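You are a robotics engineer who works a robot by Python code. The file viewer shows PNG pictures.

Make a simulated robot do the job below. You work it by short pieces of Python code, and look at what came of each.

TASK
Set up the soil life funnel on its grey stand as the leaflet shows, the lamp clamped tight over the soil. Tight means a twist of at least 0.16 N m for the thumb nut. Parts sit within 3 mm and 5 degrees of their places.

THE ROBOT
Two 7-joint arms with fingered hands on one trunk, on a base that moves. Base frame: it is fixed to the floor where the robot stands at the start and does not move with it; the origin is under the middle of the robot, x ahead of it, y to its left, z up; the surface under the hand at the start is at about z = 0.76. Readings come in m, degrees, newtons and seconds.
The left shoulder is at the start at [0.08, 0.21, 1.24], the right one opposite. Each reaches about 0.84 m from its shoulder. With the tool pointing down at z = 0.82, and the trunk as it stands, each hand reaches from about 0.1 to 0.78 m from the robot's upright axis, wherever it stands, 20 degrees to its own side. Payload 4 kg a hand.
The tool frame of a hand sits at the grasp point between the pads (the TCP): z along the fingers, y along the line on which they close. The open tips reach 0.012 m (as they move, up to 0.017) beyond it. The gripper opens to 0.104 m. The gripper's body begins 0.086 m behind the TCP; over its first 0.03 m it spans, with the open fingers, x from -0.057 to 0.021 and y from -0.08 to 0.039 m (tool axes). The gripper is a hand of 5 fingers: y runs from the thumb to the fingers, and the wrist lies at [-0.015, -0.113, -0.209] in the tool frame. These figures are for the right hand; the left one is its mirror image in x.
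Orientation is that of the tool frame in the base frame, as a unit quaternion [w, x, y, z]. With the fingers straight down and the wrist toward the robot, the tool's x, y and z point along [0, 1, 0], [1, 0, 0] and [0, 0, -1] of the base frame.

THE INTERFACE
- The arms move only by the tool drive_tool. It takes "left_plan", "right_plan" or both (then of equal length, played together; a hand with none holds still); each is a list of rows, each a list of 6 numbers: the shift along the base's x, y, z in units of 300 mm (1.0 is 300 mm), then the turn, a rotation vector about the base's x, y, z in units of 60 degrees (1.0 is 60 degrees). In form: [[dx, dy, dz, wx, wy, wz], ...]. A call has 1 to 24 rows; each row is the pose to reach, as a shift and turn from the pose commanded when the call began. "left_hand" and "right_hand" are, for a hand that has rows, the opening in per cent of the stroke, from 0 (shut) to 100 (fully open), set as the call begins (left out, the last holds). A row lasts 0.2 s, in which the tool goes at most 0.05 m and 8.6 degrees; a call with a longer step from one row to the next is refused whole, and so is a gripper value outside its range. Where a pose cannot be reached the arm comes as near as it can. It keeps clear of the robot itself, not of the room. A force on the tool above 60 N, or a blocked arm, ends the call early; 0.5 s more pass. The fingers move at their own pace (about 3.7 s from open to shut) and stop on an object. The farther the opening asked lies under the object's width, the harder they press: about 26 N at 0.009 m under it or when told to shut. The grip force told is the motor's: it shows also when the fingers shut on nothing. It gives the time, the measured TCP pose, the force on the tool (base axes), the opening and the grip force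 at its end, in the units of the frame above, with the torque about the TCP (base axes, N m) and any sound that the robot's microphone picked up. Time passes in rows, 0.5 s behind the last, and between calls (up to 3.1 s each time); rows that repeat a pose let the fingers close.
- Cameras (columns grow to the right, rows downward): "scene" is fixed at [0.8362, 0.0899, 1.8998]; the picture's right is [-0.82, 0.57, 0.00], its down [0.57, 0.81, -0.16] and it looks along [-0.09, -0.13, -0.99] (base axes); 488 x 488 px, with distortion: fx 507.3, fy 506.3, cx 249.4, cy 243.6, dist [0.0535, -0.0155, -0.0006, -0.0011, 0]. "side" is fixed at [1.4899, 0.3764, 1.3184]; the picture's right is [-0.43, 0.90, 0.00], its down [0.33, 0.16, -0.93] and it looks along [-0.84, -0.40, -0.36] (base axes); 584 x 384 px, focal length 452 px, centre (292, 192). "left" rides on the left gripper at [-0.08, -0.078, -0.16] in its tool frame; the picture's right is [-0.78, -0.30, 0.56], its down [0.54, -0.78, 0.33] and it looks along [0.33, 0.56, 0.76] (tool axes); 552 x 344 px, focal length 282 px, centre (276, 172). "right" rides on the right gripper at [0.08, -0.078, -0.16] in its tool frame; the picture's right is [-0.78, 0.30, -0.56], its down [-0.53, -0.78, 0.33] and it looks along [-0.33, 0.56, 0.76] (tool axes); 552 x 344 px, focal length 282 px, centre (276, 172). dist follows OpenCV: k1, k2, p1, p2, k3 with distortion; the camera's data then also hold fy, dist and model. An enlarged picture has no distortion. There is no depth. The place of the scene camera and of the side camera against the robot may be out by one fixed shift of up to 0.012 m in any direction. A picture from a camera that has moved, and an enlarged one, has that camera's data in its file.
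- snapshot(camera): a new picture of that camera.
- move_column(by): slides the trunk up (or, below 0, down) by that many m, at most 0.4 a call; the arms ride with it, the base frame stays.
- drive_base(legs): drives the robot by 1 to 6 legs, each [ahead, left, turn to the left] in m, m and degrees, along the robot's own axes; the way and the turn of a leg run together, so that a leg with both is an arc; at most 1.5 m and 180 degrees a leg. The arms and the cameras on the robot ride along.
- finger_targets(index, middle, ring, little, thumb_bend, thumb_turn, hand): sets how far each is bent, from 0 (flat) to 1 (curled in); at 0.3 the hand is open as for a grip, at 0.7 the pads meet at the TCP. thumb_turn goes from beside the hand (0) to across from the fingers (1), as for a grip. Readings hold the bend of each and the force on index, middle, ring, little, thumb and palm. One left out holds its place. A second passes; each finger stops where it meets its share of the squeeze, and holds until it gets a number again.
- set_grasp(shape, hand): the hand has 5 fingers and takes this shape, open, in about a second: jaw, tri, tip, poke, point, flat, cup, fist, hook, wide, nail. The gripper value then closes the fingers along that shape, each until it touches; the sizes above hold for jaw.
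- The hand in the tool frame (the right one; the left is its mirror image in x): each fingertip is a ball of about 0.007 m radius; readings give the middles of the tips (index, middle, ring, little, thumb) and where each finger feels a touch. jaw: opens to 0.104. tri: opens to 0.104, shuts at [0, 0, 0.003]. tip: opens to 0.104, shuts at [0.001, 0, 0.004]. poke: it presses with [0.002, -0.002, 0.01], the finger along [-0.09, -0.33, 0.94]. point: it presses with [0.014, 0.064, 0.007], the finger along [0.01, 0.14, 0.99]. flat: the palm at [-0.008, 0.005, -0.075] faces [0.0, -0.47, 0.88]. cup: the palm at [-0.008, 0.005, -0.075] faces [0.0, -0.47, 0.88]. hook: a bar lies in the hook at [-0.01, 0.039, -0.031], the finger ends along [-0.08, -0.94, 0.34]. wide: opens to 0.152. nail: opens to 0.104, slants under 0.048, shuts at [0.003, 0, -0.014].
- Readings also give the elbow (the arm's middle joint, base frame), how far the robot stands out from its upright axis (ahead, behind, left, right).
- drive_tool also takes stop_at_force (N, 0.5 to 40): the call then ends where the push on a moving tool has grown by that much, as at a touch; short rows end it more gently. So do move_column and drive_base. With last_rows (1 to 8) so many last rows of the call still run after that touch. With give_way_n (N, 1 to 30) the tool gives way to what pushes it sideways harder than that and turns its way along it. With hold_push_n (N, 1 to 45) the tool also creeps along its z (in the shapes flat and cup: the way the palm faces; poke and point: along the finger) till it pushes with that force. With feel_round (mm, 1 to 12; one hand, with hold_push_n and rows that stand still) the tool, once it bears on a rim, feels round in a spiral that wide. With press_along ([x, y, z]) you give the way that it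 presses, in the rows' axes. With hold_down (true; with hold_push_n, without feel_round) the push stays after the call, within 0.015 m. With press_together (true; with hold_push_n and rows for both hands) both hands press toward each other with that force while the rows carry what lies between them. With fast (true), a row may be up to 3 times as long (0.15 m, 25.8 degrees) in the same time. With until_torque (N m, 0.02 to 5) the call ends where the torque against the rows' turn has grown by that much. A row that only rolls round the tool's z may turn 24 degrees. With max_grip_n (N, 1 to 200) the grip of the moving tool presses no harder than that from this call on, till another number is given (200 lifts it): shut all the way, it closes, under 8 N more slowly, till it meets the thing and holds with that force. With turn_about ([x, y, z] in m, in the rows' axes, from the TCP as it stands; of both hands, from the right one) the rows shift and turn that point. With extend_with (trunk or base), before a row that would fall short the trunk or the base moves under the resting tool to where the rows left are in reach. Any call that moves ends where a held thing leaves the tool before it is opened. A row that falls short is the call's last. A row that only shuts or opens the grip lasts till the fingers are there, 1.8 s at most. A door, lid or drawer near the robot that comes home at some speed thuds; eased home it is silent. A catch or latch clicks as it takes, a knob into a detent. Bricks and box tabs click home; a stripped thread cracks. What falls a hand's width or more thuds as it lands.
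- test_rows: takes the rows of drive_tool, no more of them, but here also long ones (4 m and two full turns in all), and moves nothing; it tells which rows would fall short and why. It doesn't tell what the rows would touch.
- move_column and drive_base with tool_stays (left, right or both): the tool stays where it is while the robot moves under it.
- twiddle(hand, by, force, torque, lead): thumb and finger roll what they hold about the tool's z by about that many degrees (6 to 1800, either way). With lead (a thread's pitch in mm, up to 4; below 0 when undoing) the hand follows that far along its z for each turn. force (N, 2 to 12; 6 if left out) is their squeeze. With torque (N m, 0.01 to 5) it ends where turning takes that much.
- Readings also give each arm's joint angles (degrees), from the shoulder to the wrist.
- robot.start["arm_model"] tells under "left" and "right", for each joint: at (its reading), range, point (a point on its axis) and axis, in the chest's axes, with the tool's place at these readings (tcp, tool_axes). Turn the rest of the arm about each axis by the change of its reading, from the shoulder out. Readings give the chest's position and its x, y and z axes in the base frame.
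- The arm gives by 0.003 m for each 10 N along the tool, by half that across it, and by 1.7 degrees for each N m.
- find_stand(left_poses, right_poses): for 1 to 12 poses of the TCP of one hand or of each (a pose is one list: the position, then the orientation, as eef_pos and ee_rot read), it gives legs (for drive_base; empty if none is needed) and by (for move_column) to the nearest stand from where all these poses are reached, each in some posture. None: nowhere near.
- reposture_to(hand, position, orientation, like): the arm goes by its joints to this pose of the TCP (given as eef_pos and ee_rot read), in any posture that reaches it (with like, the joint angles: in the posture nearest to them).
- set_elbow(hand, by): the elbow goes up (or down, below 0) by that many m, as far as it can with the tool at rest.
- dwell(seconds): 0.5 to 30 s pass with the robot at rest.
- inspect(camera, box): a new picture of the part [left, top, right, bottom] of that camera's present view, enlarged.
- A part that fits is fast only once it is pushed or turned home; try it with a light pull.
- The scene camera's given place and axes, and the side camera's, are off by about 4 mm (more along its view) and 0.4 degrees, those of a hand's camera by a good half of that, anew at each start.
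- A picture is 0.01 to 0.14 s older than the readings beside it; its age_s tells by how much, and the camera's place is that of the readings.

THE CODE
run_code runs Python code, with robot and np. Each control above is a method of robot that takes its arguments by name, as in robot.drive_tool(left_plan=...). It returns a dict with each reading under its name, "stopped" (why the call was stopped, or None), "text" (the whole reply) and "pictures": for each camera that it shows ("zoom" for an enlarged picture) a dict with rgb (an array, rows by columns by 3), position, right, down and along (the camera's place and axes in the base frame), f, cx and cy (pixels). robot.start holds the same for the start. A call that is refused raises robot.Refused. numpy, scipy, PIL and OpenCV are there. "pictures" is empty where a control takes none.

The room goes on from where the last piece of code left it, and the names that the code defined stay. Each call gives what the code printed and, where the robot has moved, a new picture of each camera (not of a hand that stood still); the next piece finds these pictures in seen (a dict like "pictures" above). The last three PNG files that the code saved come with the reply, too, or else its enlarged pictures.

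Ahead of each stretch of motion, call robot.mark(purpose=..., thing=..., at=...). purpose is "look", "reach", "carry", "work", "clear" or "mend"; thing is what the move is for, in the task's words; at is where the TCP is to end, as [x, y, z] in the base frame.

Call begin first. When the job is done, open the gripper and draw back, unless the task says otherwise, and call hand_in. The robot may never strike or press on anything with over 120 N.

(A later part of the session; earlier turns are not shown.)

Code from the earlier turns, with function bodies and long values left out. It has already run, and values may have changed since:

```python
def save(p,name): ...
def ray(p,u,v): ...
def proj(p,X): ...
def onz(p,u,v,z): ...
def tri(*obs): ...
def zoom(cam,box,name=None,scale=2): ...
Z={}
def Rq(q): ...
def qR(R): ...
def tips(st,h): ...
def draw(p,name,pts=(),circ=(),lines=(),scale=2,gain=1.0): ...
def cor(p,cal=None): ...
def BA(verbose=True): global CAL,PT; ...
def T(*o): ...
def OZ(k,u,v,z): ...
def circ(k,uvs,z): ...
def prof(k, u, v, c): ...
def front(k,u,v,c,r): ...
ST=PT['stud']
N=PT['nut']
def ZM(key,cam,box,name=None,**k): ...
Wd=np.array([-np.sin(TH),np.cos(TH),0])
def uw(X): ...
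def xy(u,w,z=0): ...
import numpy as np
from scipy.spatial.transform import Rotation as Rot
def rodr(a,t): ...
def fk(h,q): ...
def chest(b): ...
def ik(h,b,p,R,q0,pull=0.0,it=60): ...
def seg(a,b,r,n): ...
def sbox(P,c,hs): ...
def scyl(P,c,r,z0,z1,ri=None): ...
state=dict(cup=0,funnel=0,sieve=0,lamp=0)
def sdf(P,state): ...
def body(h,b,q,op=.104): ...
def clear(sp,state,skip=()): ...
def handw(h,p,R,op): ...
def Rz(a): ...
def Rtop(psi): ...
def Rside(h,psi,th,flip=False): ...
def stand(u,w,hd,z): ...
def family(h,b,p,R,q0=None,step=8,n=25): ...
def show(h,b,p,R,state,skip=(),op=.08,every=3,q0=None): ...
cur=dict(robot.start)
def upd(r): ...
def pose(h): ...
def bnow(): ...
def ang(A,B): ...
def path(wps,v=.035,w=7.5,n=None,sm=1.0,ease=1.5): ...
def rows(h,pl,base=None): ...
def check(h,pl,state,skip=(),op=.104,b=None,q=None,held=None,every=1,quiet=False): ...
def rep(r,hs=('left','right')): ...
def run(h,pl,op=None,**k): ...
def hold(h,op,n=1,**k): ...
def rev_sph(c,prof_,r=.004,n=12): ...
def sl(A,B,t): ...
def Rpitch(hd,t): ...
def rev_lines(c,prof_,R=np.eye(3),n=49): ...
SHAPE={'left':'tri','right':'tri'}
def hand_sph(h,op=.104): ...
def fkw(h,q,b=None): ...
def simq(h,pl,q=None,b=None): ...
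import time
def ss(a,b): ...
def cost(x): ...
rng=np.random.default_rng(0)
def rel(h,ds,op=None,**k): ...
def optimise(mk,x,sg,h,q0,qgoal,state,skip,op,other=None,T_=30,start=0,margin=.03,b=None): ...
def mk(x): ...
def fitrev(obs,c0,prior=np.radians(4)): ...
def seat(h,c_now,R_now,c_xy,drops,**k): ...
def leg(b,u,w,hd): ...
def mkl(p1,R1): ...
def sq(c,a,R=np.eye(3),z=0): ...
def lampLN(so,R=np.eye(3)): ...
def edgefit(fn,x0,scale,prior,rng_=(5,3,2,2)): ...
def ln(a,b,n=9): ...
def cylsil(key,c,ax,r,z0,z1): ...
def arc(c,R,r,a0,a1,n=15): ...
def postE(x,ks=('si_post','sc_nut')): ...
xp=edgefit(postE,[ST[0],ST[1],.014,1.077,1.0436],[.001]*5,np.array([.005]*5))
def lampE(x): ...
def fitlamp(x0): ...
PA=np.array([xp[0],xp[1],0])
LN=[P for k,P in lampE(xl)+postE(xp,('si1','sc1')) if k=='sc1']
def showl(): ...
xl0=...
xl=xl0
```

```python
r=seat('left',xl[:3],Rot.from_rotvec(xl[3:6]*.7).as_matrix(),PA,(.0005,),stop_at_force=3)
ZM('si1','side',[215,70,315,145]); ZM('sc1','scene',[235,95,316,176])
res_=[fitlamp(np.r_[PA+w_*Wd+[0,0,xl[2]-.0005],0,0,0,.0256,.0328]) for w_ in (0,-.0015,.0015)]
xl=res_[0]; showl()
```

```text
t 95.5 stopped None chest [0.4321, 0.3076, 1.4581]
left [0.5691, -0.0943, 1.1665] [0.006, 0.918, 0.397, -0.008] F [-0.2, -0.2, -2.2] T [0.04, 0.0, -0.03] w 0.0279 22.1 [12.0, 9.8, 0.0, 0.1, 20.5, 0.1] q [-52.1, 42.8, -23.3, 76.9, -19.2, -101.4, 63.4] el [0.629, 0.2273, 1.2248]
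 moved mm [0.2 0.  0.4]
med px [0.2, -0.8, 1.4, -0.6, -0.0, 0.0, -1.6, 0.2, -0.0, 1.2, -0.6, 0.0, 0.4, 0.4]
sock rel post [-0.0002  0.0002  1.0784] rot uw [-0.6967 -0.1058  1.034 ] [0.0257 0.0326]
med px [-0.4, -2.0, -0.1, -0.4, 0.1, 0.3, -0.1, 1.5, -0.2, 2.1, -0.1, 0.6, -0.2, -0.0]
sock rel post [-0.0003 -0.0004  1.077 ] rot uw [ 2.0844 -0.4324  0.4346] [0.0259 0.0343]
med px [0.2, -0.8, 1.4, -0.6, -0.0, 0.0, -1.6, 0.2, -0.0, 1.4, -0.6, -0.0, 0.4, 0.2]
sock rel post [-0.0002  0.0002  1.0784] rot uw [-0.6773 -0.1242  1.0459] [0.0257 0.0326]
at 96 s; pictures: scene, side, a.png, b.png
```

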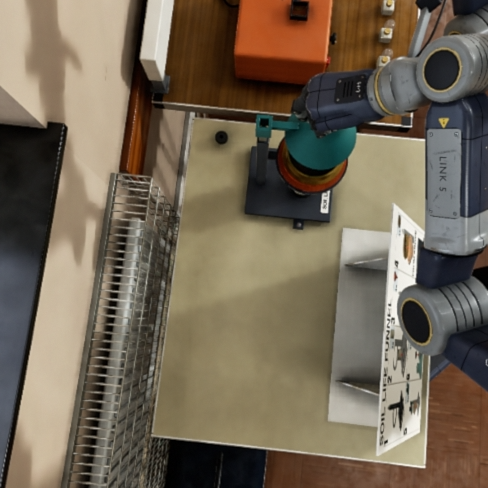

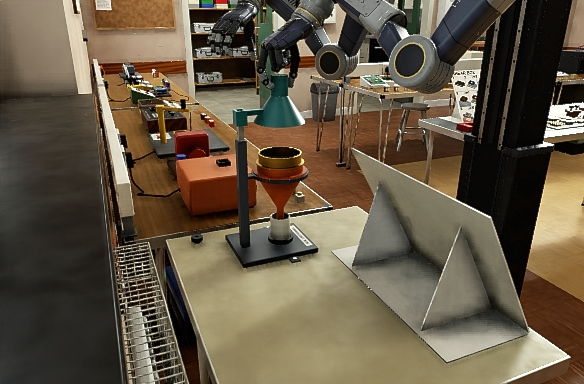

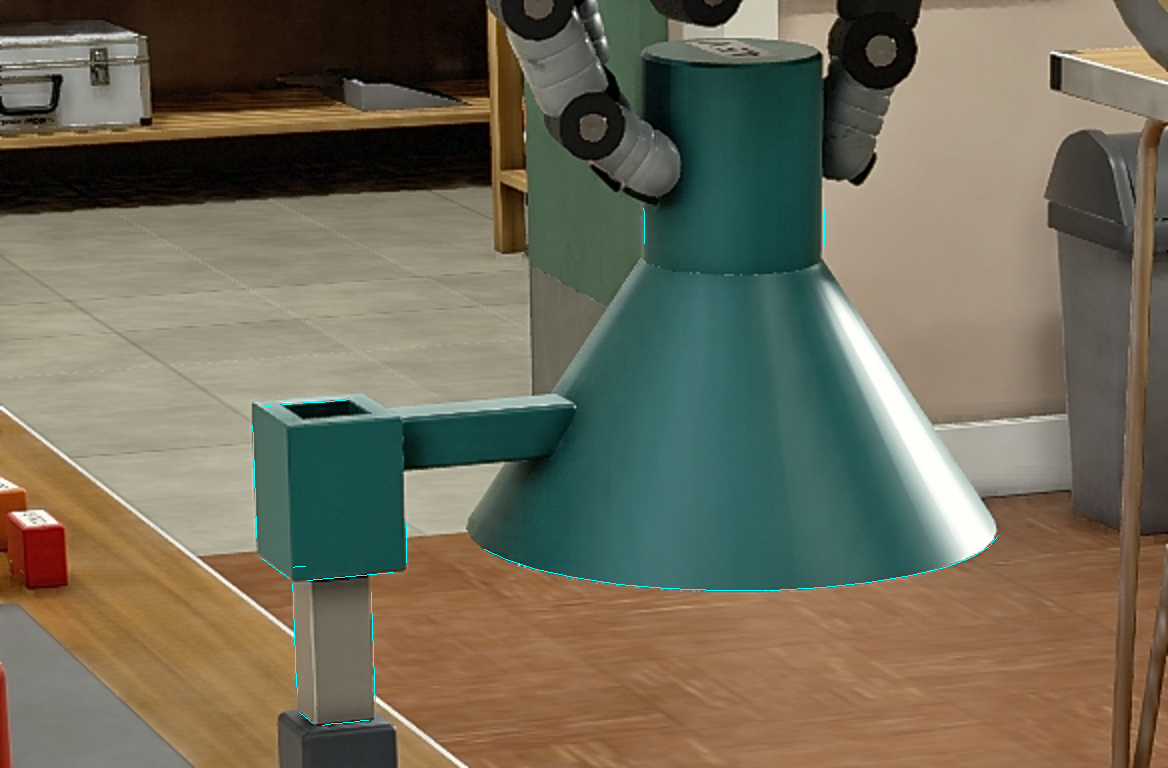

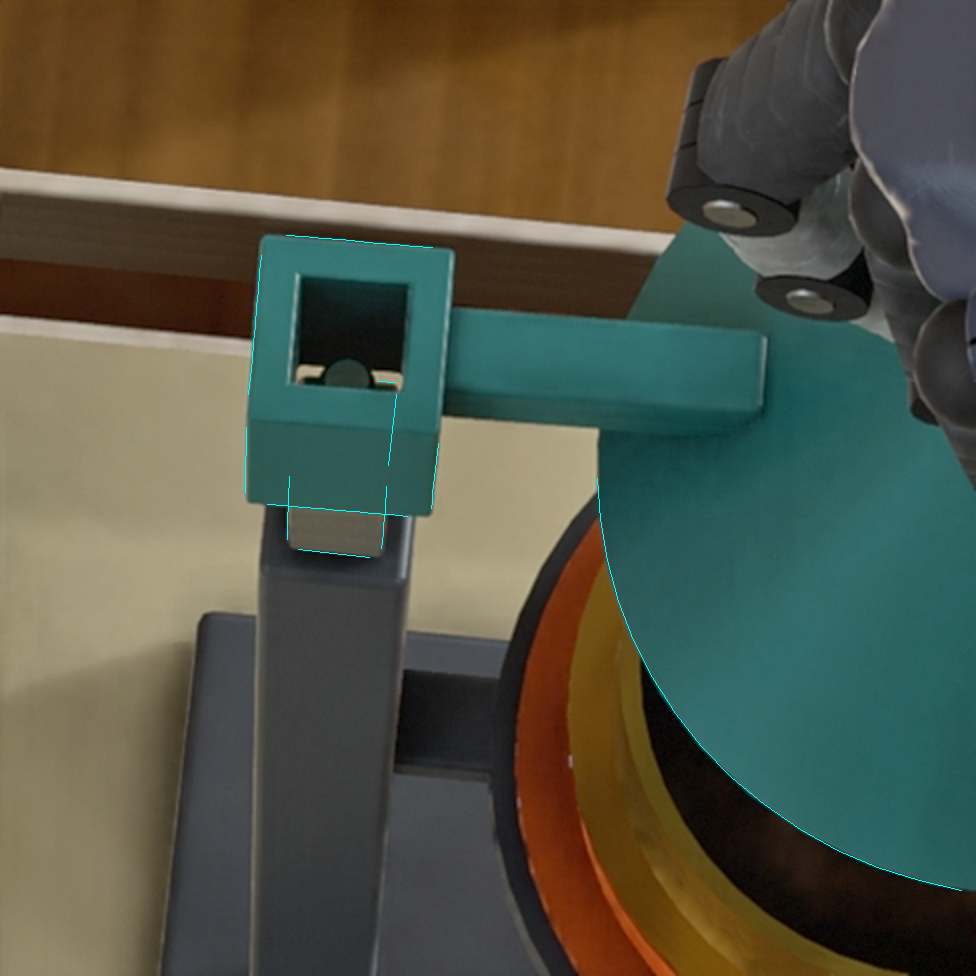

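```python
r=rel('left',[[0,0,-z] for z in(.002,.004,.006,.008)],stop_at_force=2.5)
ZM('si1','side',[215,70,315,145]); ZM('sc1','scene',[235,95,316,176])
xl=fitlamp(np.r_[PA+[0,0,xl[2]-.008],xl[3:6],.0256,.0328]); showl()
```

```text
t 96.8 stopped None chest [0.4322, 0.3073, 1.4581]
left [0.5697, -0.0943, 1.1581] [0.007, 0.918, 0.396, -0.007] F [0.0, -0.8, -2.2] T [-0.05, -0.01, -0.07] w 0.0279 22.3 [13.6, 10.2, 0.0, 0.0, 19.9, 0.0] q [-52.1, 41.9, -23.5, 76.7, -19.4, -100.3, 63.9] el [0.629, 0.2325, 1.2223]
 moved mm [ 0.6  0.  -8.4]
med px [0.0, -0.6, 0.0, -0.8, 0.1, 0.0, -2.0, 0.4, -0.1, 0.4, -0.4, 0.0, 0.2, 0.2]
sock rel post [-0.0001 -0.0003  1.0712] rot uw [-2.6511 -0.5924  2.1771] [0.0257 0.0323]
at 97 s; pictures: scene, left, side, a.png, b.png
```

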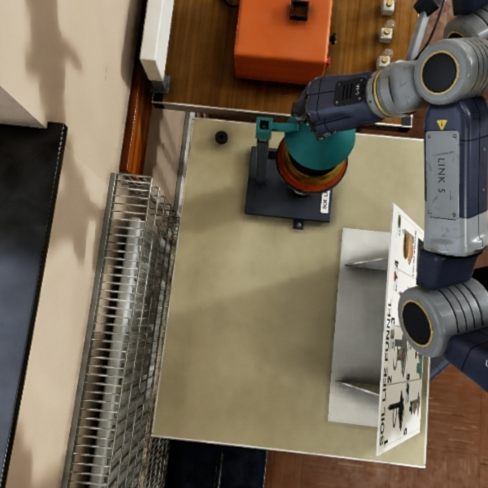

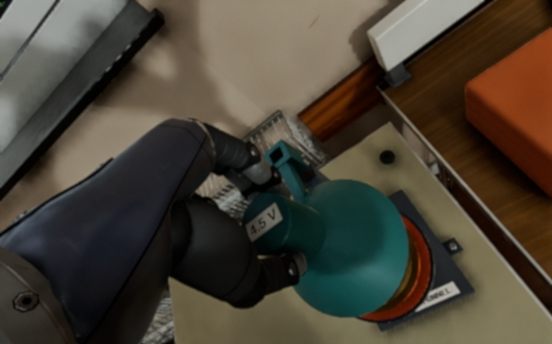

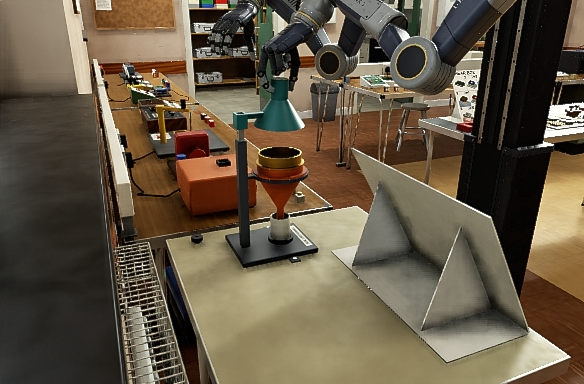

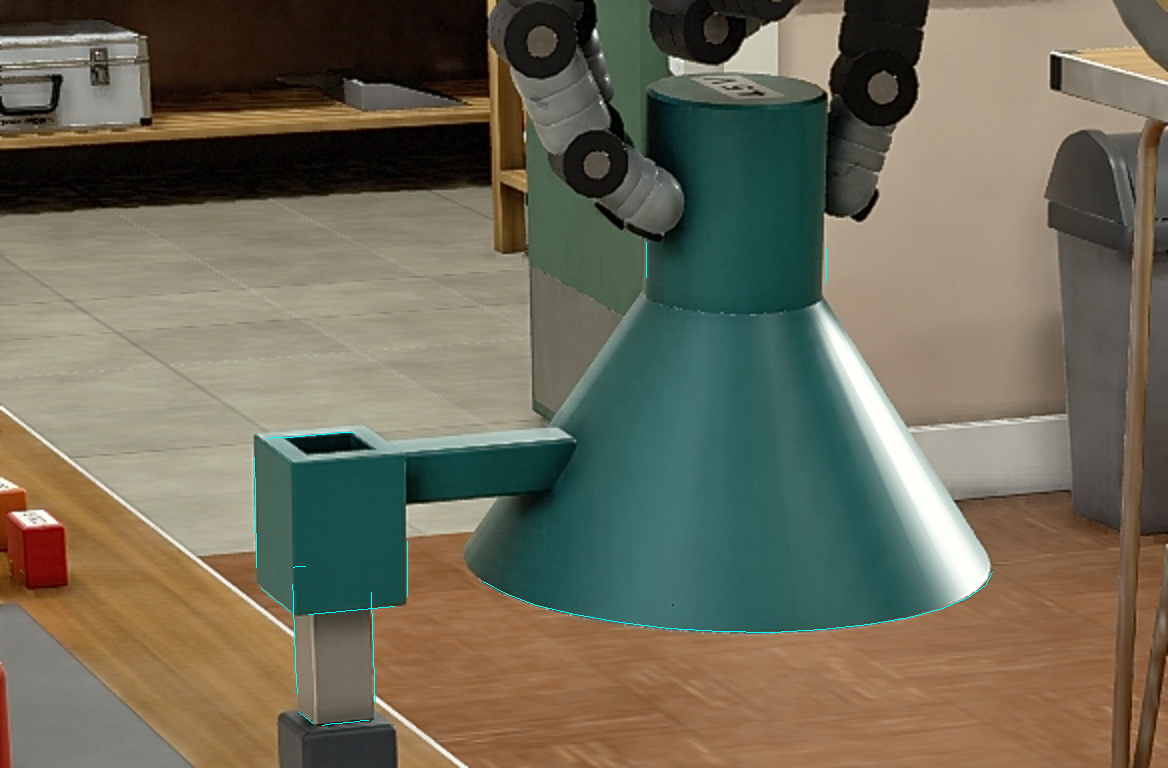

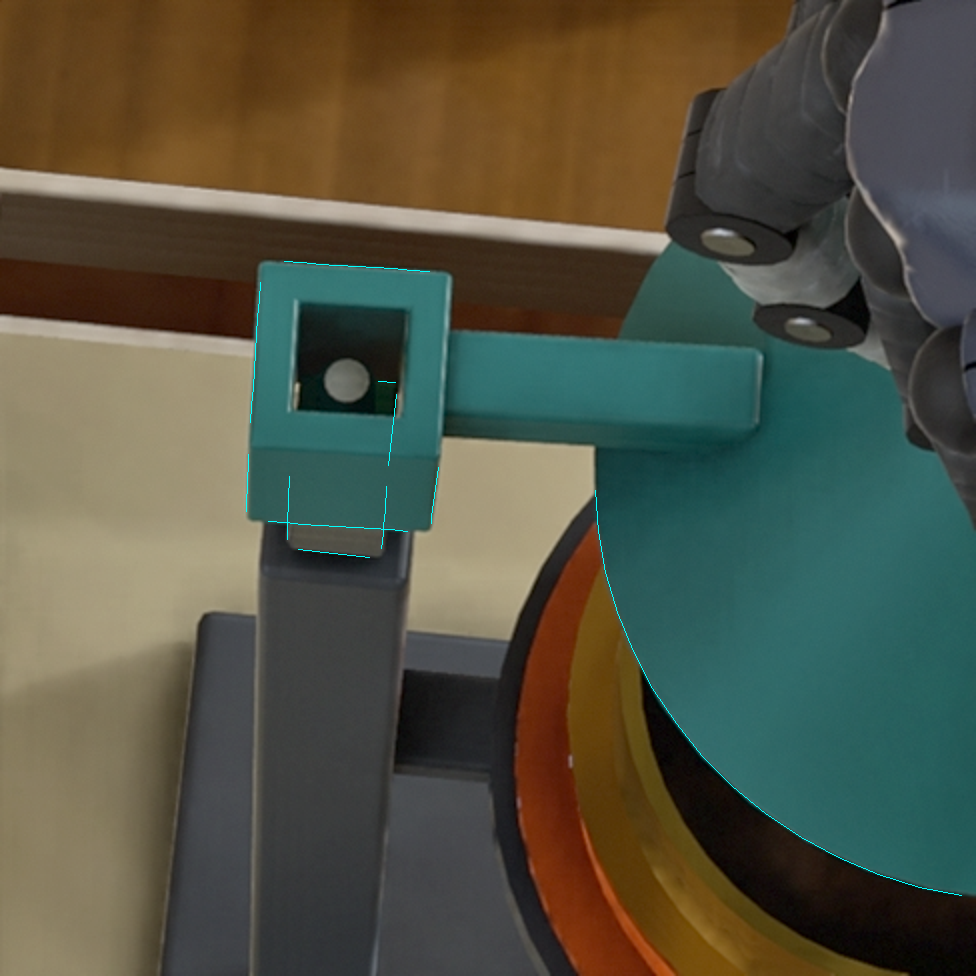

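```python
r=rel('left',[[0,0,-z,0,0,a] for z,a in((.001,-1.5),(.004,-3),(.008,-3),(.012,-3),(.016,-3),(.020,-3),(.023,-3),(.026,-3),(.028,-3))],stop_at_force=3)
ZM('si1','side',[215,85,315,160]); ZM('sc1','scene',[235,100,316,181])
xl=fitlamp(np.r_[PA+[0,0,max(1.0443,pose('left')[0][2]-.0872)],0,0,0,.0256,.0328]); showl()
```

```text
t 99.0 stopped None chest [0.4319, 0.3075, 1.4581]
left [0.5694, -0.0931, 1.1308] [0.004, 0.927, 0.375, -0.006] F [-0.9, -1.2, -0.9] T [-0.04, 0.04, -0.1] w 0.0287 21.4 [12.4, 8.3, 0.0, 0.0, 20.3, 0.1] q [-51.2, 38.9, -24.1, 75.7, -19.1, -95.6, 63.1] el [0.6313, 0.2449, 1.2127]
 moved mm [ -0.3   1.2 -27.3]
med px [0.2, -1.0, -0.2, -0.0, 0.1, 1.3, -0.5, -0.3, 0.0, 0.0, -0.4, -0.1, 1.5, 0.2]
sock rel post [ 0.     -0.0003  1.0441] rot uw [-0.0079 -0.6043 -0.1431] [0.0253 0.0328]
at 99 s; pictures: scene, left, side, a.png, b.png
```

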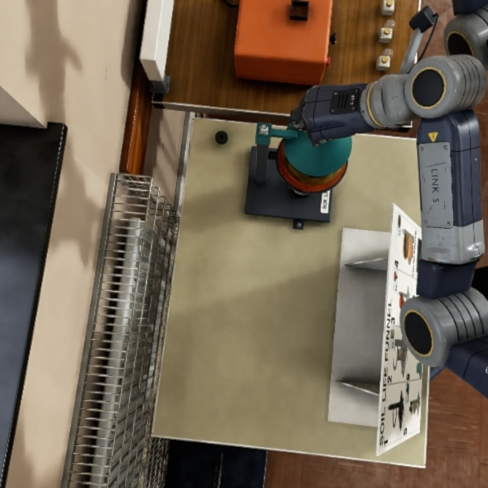

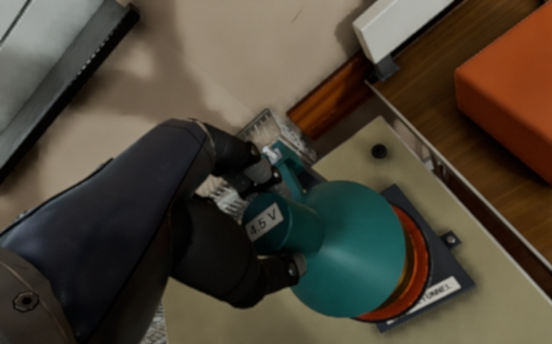

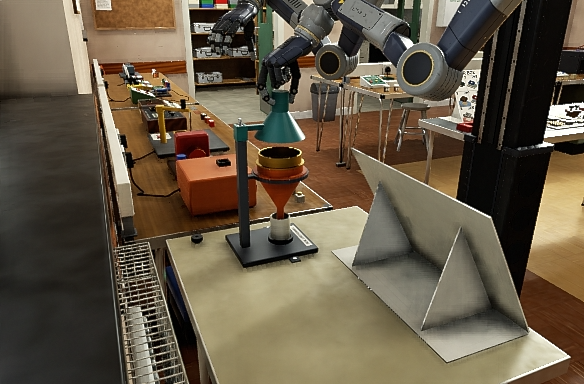

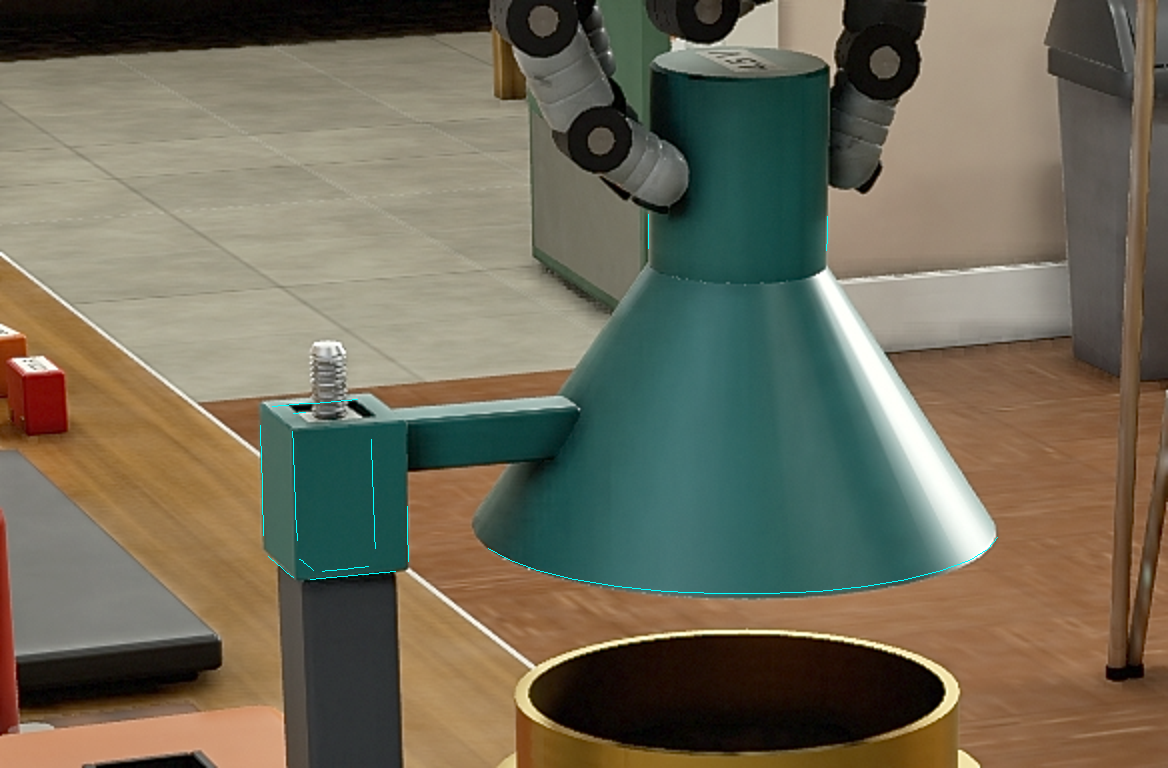

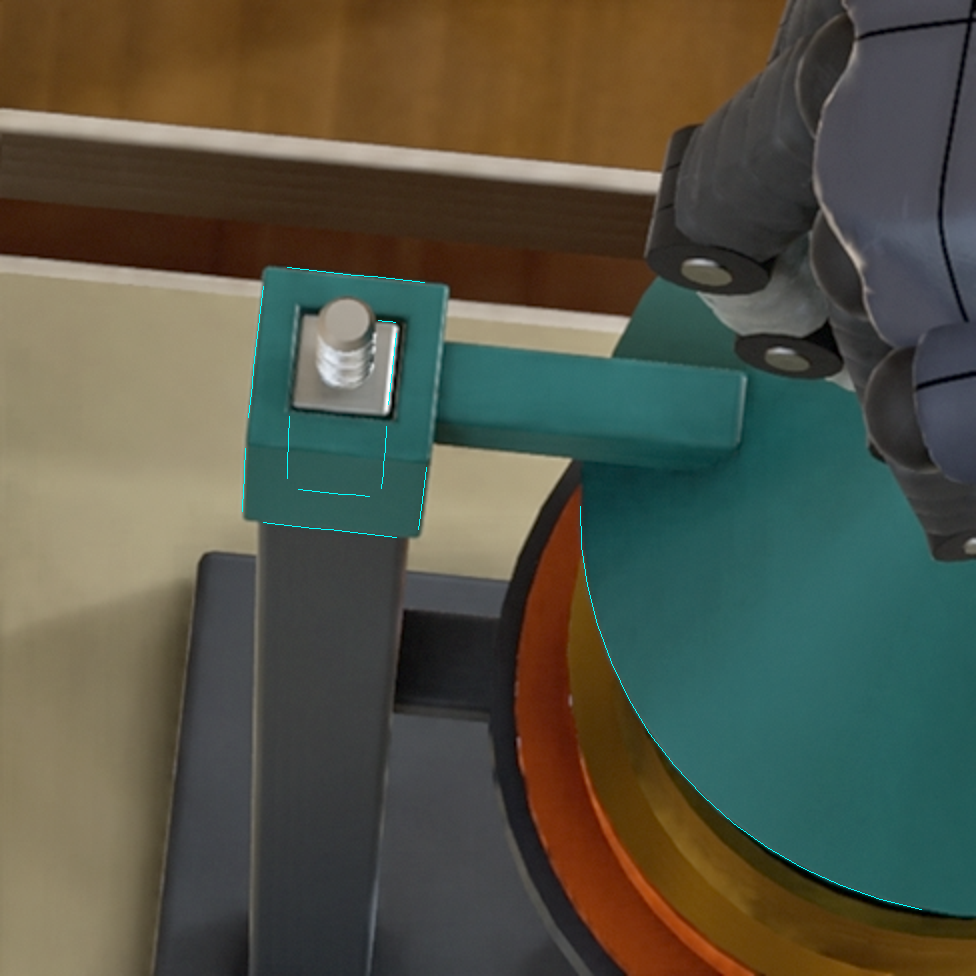

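```python
state['lamp']=1; SHAPE['right']='tri'
pL,RL=pose('left'); pR,RR=pose('right')
parkL=xy(.60,.50,1.30); RpL=Rpitch(-41.3-45,70)
plL=path([(pL,RL),(pL+[0,0,.055],RL),(xy(.53,.40,1.25),sl(RL,RpL,.5)),(parkL,RpL)],v=.04)
qL=check('left',plL,state,op=.062,every=2)
for zt in (1.33,1.35):
    b=list(bnow()); dzz=zt-b[3]; b[3]=zt
    hs,arm,_=body('left',b,qL); print('trunk',zt,'left',clear(hs,state),clear(arm,state))
    for ps in (35,45,55):
        Rn=Rtop(ps); Ng=np.r_[N[:2],.7745]
        pl=path([(pR+[0,0,dzz],RR),(xy(.66,.15,.9),Rn),(Ng+[0,0,.04],Rn),(Ng,Rn)],v=.04)
        print(ps,end=' ');q=check('right',pl,state,['table'],op=.05,b=b,quiet=True); print('    ',np.round(q))
```

```text
0 [ 0.57  -0.093  1.145] [-51  40 -24  77 -19 -97  62]  (0.006, 'lamp') (0.131, 'leaf') 
2 [ 0.592 -0.082  1.201] [ -47   41  -24   88  -17 -102   52]  (0.044, 'lamp') (0.132, 'leaf') 
4 [ 0.648 -0.057  1.239] [-35  35 -23 104 -11 -98  33]  (0.104, 'lamp') (0.115, 'leaf') 
6 [ 0.71  -0.038  1.27 ] [-23  32 -18 113   3 -93  12]  (0.172, 'lamp') (0.107, 'leaf') 
8 [ 0.768 -0.024  1.295] [-12  33 -12 113  22 -90  -7]  (0.217, 'wall') (0.11, 'leaf') 
9 [ 0.781 -0.02   1.3  ] [ -9  34 -10 112  26 -90 -11]  (0.209, 'wall') (0.112, 'leaf') 
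rows 10 worst (0.006, 'lamp') elbow [0.728 0.301 1.199]
trunk 1.33 left (0.169, 'post') (-0.016, 'leaf')
35 rows 11 worst (0.011, 'ring') elbow [ 0.392 -0.044  1.068]
     [ 32.  33. -18.  38.  48. -53. -73.]
45 rows 11 worst (0.025, 'lamp') elbow [ 0.401 -0.065  1.083]
     [ 31.  38. -18.  30.  52. -57. -86.]
55 rows 11 worst (0.03, 'lamp') elbow [ 0.415 -0.089  1.103]
     [ 29.  45. -18.  19.  56. -61. -98.]
trunk 1.35 left (0.18, 'post') (0.004, 'leaf')
35 rows 12 worst (0.011, 'ring') elbow [ 0.398 -0.05   1.093]
     [ 30.  35. -17.  31.  51. -50. -78.]
45 rows 12 worst (0.025, 'ring') elbow [ 0.41  -0.073  1.11 ]
     [ 29.  40. -16.  22.  55. -54. -91.]
55 rows 12 worst (0.036, 'box') elbow [ 0.431 -0.102  1.14 ]
     [  26.   49.  -15.    6.   59.  -56. -105.]
at 99 s; pictures: none, as the robot has not moved
```

```python
bl=list(bnow()); dzz=1.335-bl[3]; bl[3]=1.335
los=np.r_[np.array(seg(cor(Z['0scene'])['position'],ST,.03,40)),np.array(seg(cor(Z['0side'])['position'],ST,.03,40))]
hR=handw('right',ST+[0,0,.03],Rtop(75),.05)
out=[]; t0=time.time()
while time.time()-t0<20:
    u_,w_,z_,ps_,pt_=rng.uniform([.45,.42,1.25,-80,55],[.76,.75,1.40,10,90])
    Rk=Rpitch(-41.3+ps_,pt_); pk=xy(u_,w_,z_)
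    pl=path([(pL,RL),(pL+[0,0,.055],RL),(pk,Rk)],v=.04); q=simq('left',pl)
    if abs(q[5])>108: continue
    hs,arm,_=body('left',bl,q); al=np.r_[hs,arm]; c=clear(al,state)[0]
    if c>.05 and ss(al,los)>0 and ss(al,hR)>.08: out.append((len(pl),round(c,3),np.round([u_,w_,z_,ps_,pt_],2),np.round(q)))
out.sort(key=lambda o:(o[0],-o[1]))
for o in out[:8]: print(o)
```

```text
(10, 0.105, array([  0.46,   0.52,   1.27, -47.17,  59.8 ]), array([ -7.,  -6., -11., 143.,  28., -75., -21.]))
(10, 0.101, array([  0.63,   0.46,   1.38, -55.9 ,  77.09]), array([ -16.,   58.,   -6.,   93.,   32., -103.,  -14.]))
(10, 0.081, array([  0.66,   0.49,   1.32, -25.8 ,  86.3 ]), array([ -19.,   55.,  -11.,   89.,    8., -102.,    6.]))
(10, 0.077, array([  0.67,   0.46,   1.32, -54.89,  77.49]), array([-13.,  53.,  -9.,  85.,  32., -91., -19.]))
(10, 0.075, array([  0.63,   0.5 ,   1.34, -57.31,  78.99]), array([ -11.,   53.,   -5.,   94.,   35., -104.,  -20.]))
(10, 0.056, array([ 0.64,  0.46,  1.34, -1.17, 70.3 ]), array([ -27.,   50.,  -21.,   97.,  -21., -101.,   33.]))
(10, 0.055, array([  0.5 ,   0.51,   1.3 , -40.75,  57.06]), array([ -8.,   5., -16., 139.,  17., -75.,  -9.]))
(11, 0.121, array([  0.49,   0.62,   1.27, -26.94,  56.95]), array([ -4., -17.,   2., 145.,  28., -62., -22.]))
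at 99 s; pictures: none, as the robot has not moved
```

```python
parkL=xy(.67,.48,1.32); RpL=Rpitch(-41.3-55,78)
plL=path([(pL,RL),(pL+[0,0,.06],RL),(parkL,RpL)],v=.04)
qL=check('left',plL,state,op=.062,every=3); hs,arm,_=body('left',bl,qL); print(clear(hs,state),clear(arm,state))
robot.mark(purpose='clear',thing='lamp',at=[float(x) for x in parkL])
r=hold('left',62); r=run('left',plL)
ZM('si1','side',[215,85,315,160]); ZM('sc1','scene',[235,100,316,181])
xl=fitlamp(np.r_[xl[:3],np.radians(-1.5)*Wd,.0256,.0328]); showl()
hs,arm,_=body('left',bl,cur['left_joint angles']); print(clear(hs,state),clear(arm,state))
hs,arm,_=body('right',bl,cur['right_joint angles'],.13); print(clear(hs,state),clear(arm,state))
```

```text
0 [ 0.569 -0.093  1.147] [-51  40 -24  77 -18 -98  62]  (0.006, 'lamp') (0.132, 'leaf') 
3 [ 0.635 -0.09   1.225] [-39  42 -22  91 -10 -98  38]  (0.075, 'lamp') (0.134, 'leaf') 
6 [ 0.742 -0.085  1.28 ] [-22  45 -14  96  14 -93   3]  (0.19, 'wall') (0.148, 'leaf') 
9 [ 0.82  -0.082  1.32 ] [-11  53  -8  85  33 -94 -21]  (0.132, 'wall') (0.19, 'leaf') 
rows 10 worst (0.006, 'lamp') elbow [0.771 0.237 1.264]
(0.132, 'wall') (0.078, 'leaf')
t 100.8 stopped None chest [0.4321, 0.3079, 1.4581]
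left [0.5699, -0.0927, 1.1311] [0.004, 0.926, 0.377, -0.005] F [-0.1, -0.4, -0.2] T [-0.02, 0.01, 0.02] w 0.0642 0.0 [0.1, 0.0, 0.1, 0.0, 0.1, 0.0] q [-51.3, 38.9, -24.0, 75.7, -19.2, -95.7, 63.2] el [0.6313, 0.2449, 1.2127]
[[-0.0086, 0.0389, 0.0035], [0.0079, 0.0382, 0.0035], [0.0248, -0.008, -0.0568], [0.0365, -0.0078, -0.0615], [0.0, -0.0389, 0.0031]]
t 103.2 stopped None chest [0.4358, 0.3076, 1.4589]
left [0.8212, -0.0838, 1.3199] [0.105, 0.993, -0.058, -0.008] F [-0.3, 0.5, -0.3] T [-0.02, 0.0, 0.02] w 0.0642 0.1 [0.1, 0.0, 0.1, 0.0, 0.1, 0.1] q [-11.5, 53.4, -7.0, 85.6, 33.6, -94.0, -21.6] el [0.7735, 0.2392, 1.264]
 err mm [ 1.1 -2.2 -0.1] deg 0.47
med px [-0.0, -0.6, -0.2, -0.2, -0.0, 0.2, -1.8, -1.2, -0.0, -0.0, -0.6, 0.0, 0.6, 0.2]
sock rel post [ 0.0004 -0.0002  1.0443] rot uw [ 0.186  -1.6072 -0.1439] [0.0256 0.0328]
(0.134, 'wall') (0.078, 'leaf')
(0.11, 'lamp') (0.132, 'lamp')
at 103 s; pictures: scene, left, side, a.png, b.png
```

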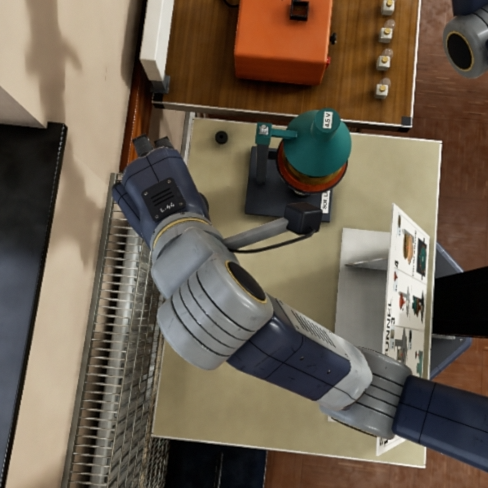

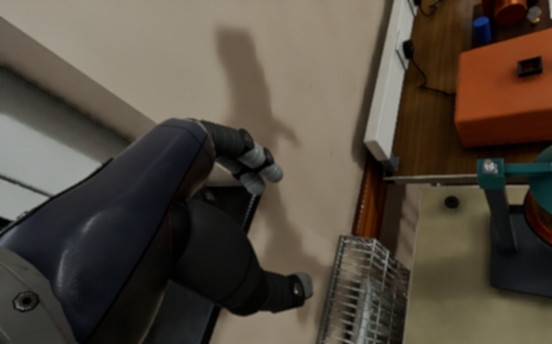

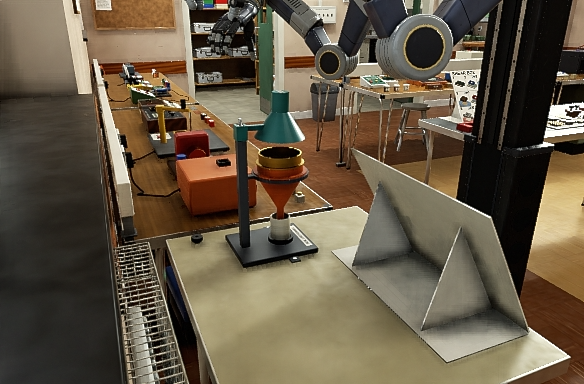

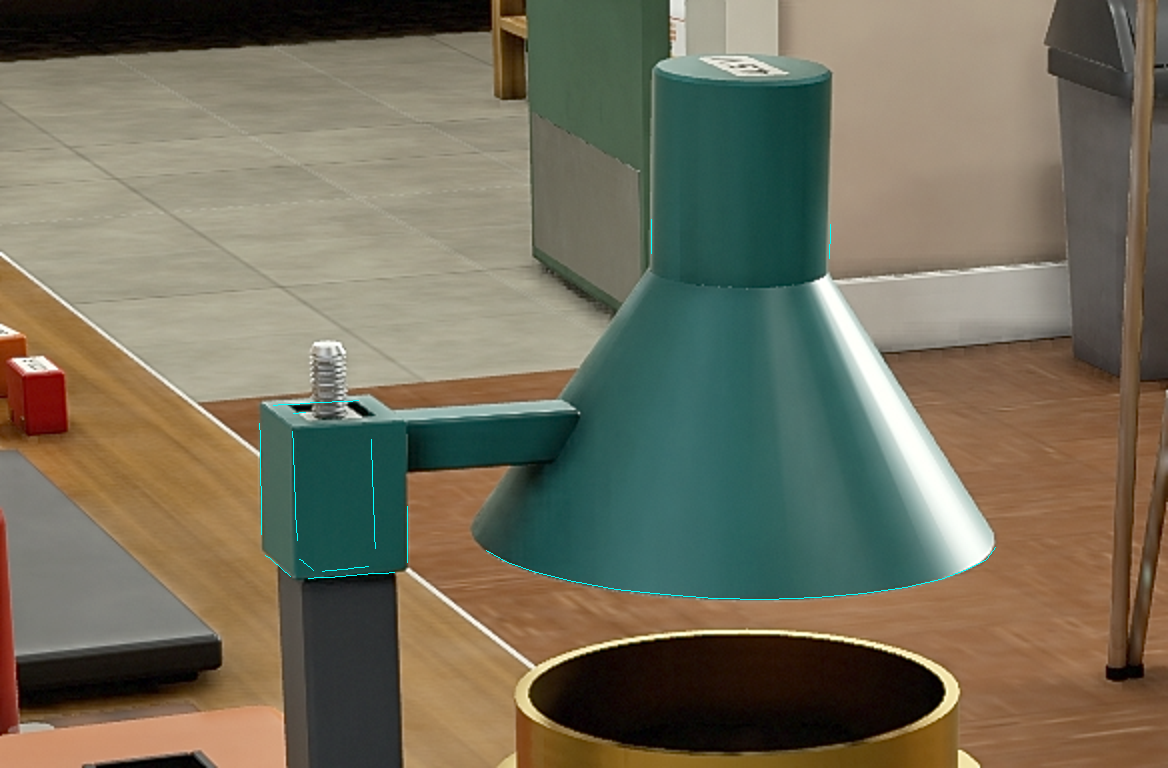

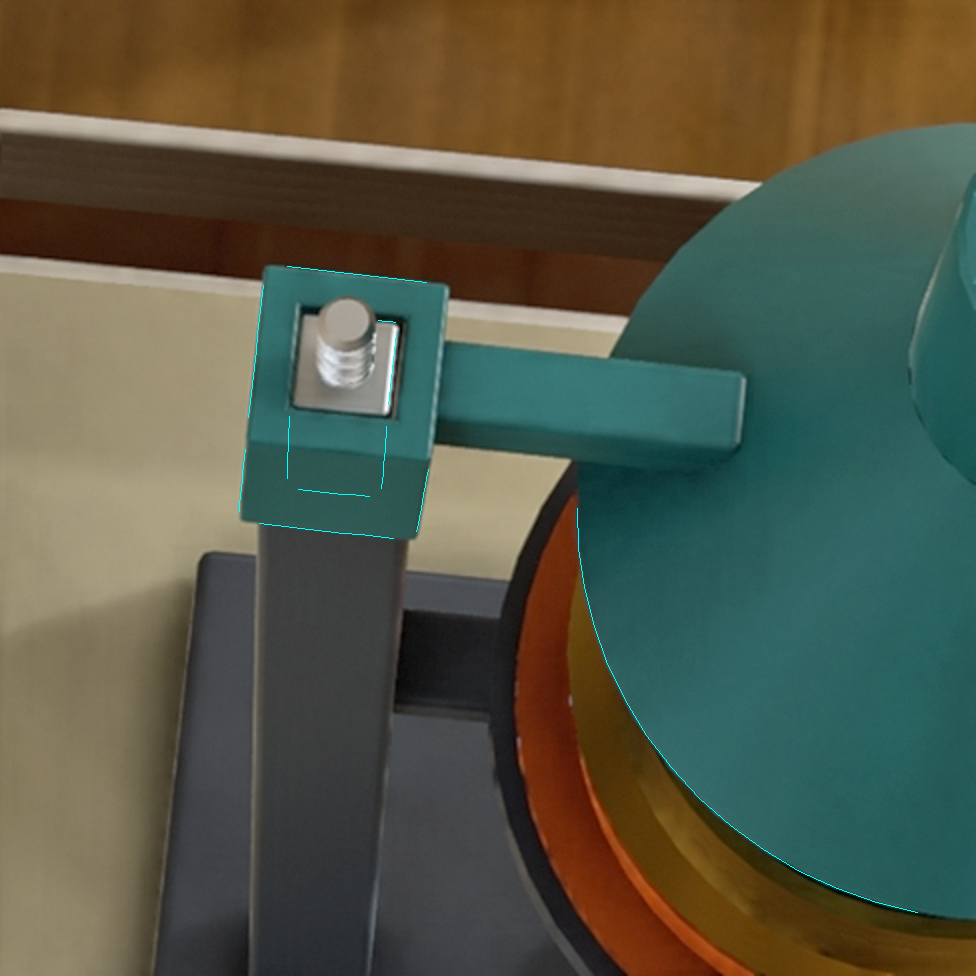

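```python
Z['l1']=dict(seen['left'],cam='left')
X,e=T(('0scene',132,248),('l1',524,380),('0side',194,190)); print('sill',uw(X),e)
assert uw(X)[0]>.80
robot.mark(purpose='reach',thing='thumb nut',at=[float(N[0]),float(N[1]),0.7745])
r=upd(robot.move_column(by=float(1.335-bnow()[3]))); rep(r)
upd(robot.set_grasp(shape='tip',hand='right')); SHAPE['right']='tip'; print(cur['right_fingertips'])
Rn=Rtop(48); Ng=np.r_[N[:2],.7745]
pl=path([pose('right'),(xy(.66,.16,.92),Rn),(Ng+[0,0,.035],Rn)],v=.04)
check('right',pl+[(Ng,Rn)],state,['table'],op=.06,every=2)
t=robot.test_rows(right_plan=rows('right',pl+[(Ng,Rn)]));print(t['text']); assert t['text'].startswith('every')
r=run('right',pl,op=45); print(cur['right_fingertips'])
tp=tips(cur,'right'); NP=[(.015,0),(.004,0),(.015,-.011)]; LN=rev_lines(N,NP)
ZM('si1','side',[165,195,229,259],'c.png',circ=[(x,.007) for x in tp],lines=LN,gain=1.6)
ZM('r1','right',[170,165,330,310],'b.png',circ=[(x,.007) for x in tp],lines=LN,gain=1.8)
ZM('sc1','scene',[180,90,261,171],'a.png',circ=[(x,.007) for x in tp],lines=LN,gain=1.6)
```

```text
sill [0.8672 0.37   1.1724] [0.008321493853112163, 0.00836223612578678, 0.0013667361936237923]
t 105.3 stopped None chest [0.4346, 0.3083, 1.3362]
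left [0.8201, -0.0816, 1.1952] [0.105, 0.993, -0.057, -0.008] F [0.2, 0.3, 0.3] T [0.02, 0.0, -0.02] w 0.0644 0.1 [0.1, 0.1, 0.0, 0.1, 0.0, 0.1] q [-11.0, 53.2, -7.7, 85.8, 33.8, -93.7, -21.2] el [0.7716, 0.2407, 1.1385]
right [0.4643, -0.2617, 1.0857] [0.061, 0.71, 0.699, 0.066] F [-0.1, -0.4, -0.2] T [0.02, -0.03, 0.01] w 0.1293 0.1 [0.1, 0.0, 0.0, 0.0, 0.0, 0.0] q [60.7, 33.7, -7.1, 93.8, 59.4, -115.5, -61.6] el [0.3214, -0.0457, 1.0743]
[[0.0003, 0.0585, 0.0019], [-0.0088, -0.0026, -0.0435], [-0.026, -0.0067, -0.0507], [-0.0372, -0.0082, -0.0555], [0.0004, -0.0604, 0.0017]]
0 [ 0.473 -0.266  1.074] [  60   33   -9   92   58 -113  -63]  (0.108, 'lamp') (0.128, 'lamp') 
2 [ 0.514 -0.281  1.025] [  55   32  -13   85   53 -104  -67]  (0.107, 'lamp') (0.117, 'lamp') 
4 [ 0.559 -0.299  0.971] [ 49  34 -17  73  49 -94 -71]  (0.073, 'box') (0.102, 'lamp') 
6 [ 0.602 -0.312  0.914] [ 42  37 -19  58  47 -83 -75]  (0.058, 'box') (0.077, 'lamp') 
8 [ 0.632 -0.301  0.849] [ 37  36 -20  46  48 -71 -79]  (0.053, 'lamp') (0.047, 'lamp') 
10 [ 0.65  -0.292  0.81 ] [ 33  38 -19  37  51 -64 -83]  (0.035, 'ring') (0.031, 'lamp') 
11 [ 0.65  -0.292  0.774] [ 30  40 -18  25  54 -58 -91]  (0.03, 'ring') (0.026, 'lamp') 
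rows 12 worst (0.026, 'lamp') elbow [ 0.408 -0.074  1.096]
every row is in reach
right fingertips at the last pose, as now bent (base frame): [[0.708, -0.285, 0.772], [0.648, -0.301, 0.818], [0.646, -0.318, 0.825], [0.645, -0.33, 0.829], [0.59, -0.299, 0.772]]
t 108.9 stopped None chest [0.4342, 0.3085, 1.3346]
right [0.6495, -0.293, 0.8107] [0.002, 0.666, 0.746, 0.0] F [-0.3, -0.1, -1.0] T [0.02, -0.02, -0.01] w 0.0473 0.2 [0.1, 0.0, 0.0, 0.0, 0.1, 0.0] q [35.2, 37.5, -24.1, 38.4, 53.5, -63.4, -82.0] el [0.3871, -0.0638, 1.0885]
 err mm [-0.  -0.7  1.2] deg 0.31
[[0.0002, 0.0295, 0.0044], [-0.0086, -0.0024, -0.0471], [-0.0244, -0.0075, -0.0542], [-0.0371, -0.0078, -0.0626], [0.0006, -0.0315, 0.0015]]
at 109 s; pictures: scene, right, left, side, c.png, b.png, a.png
```

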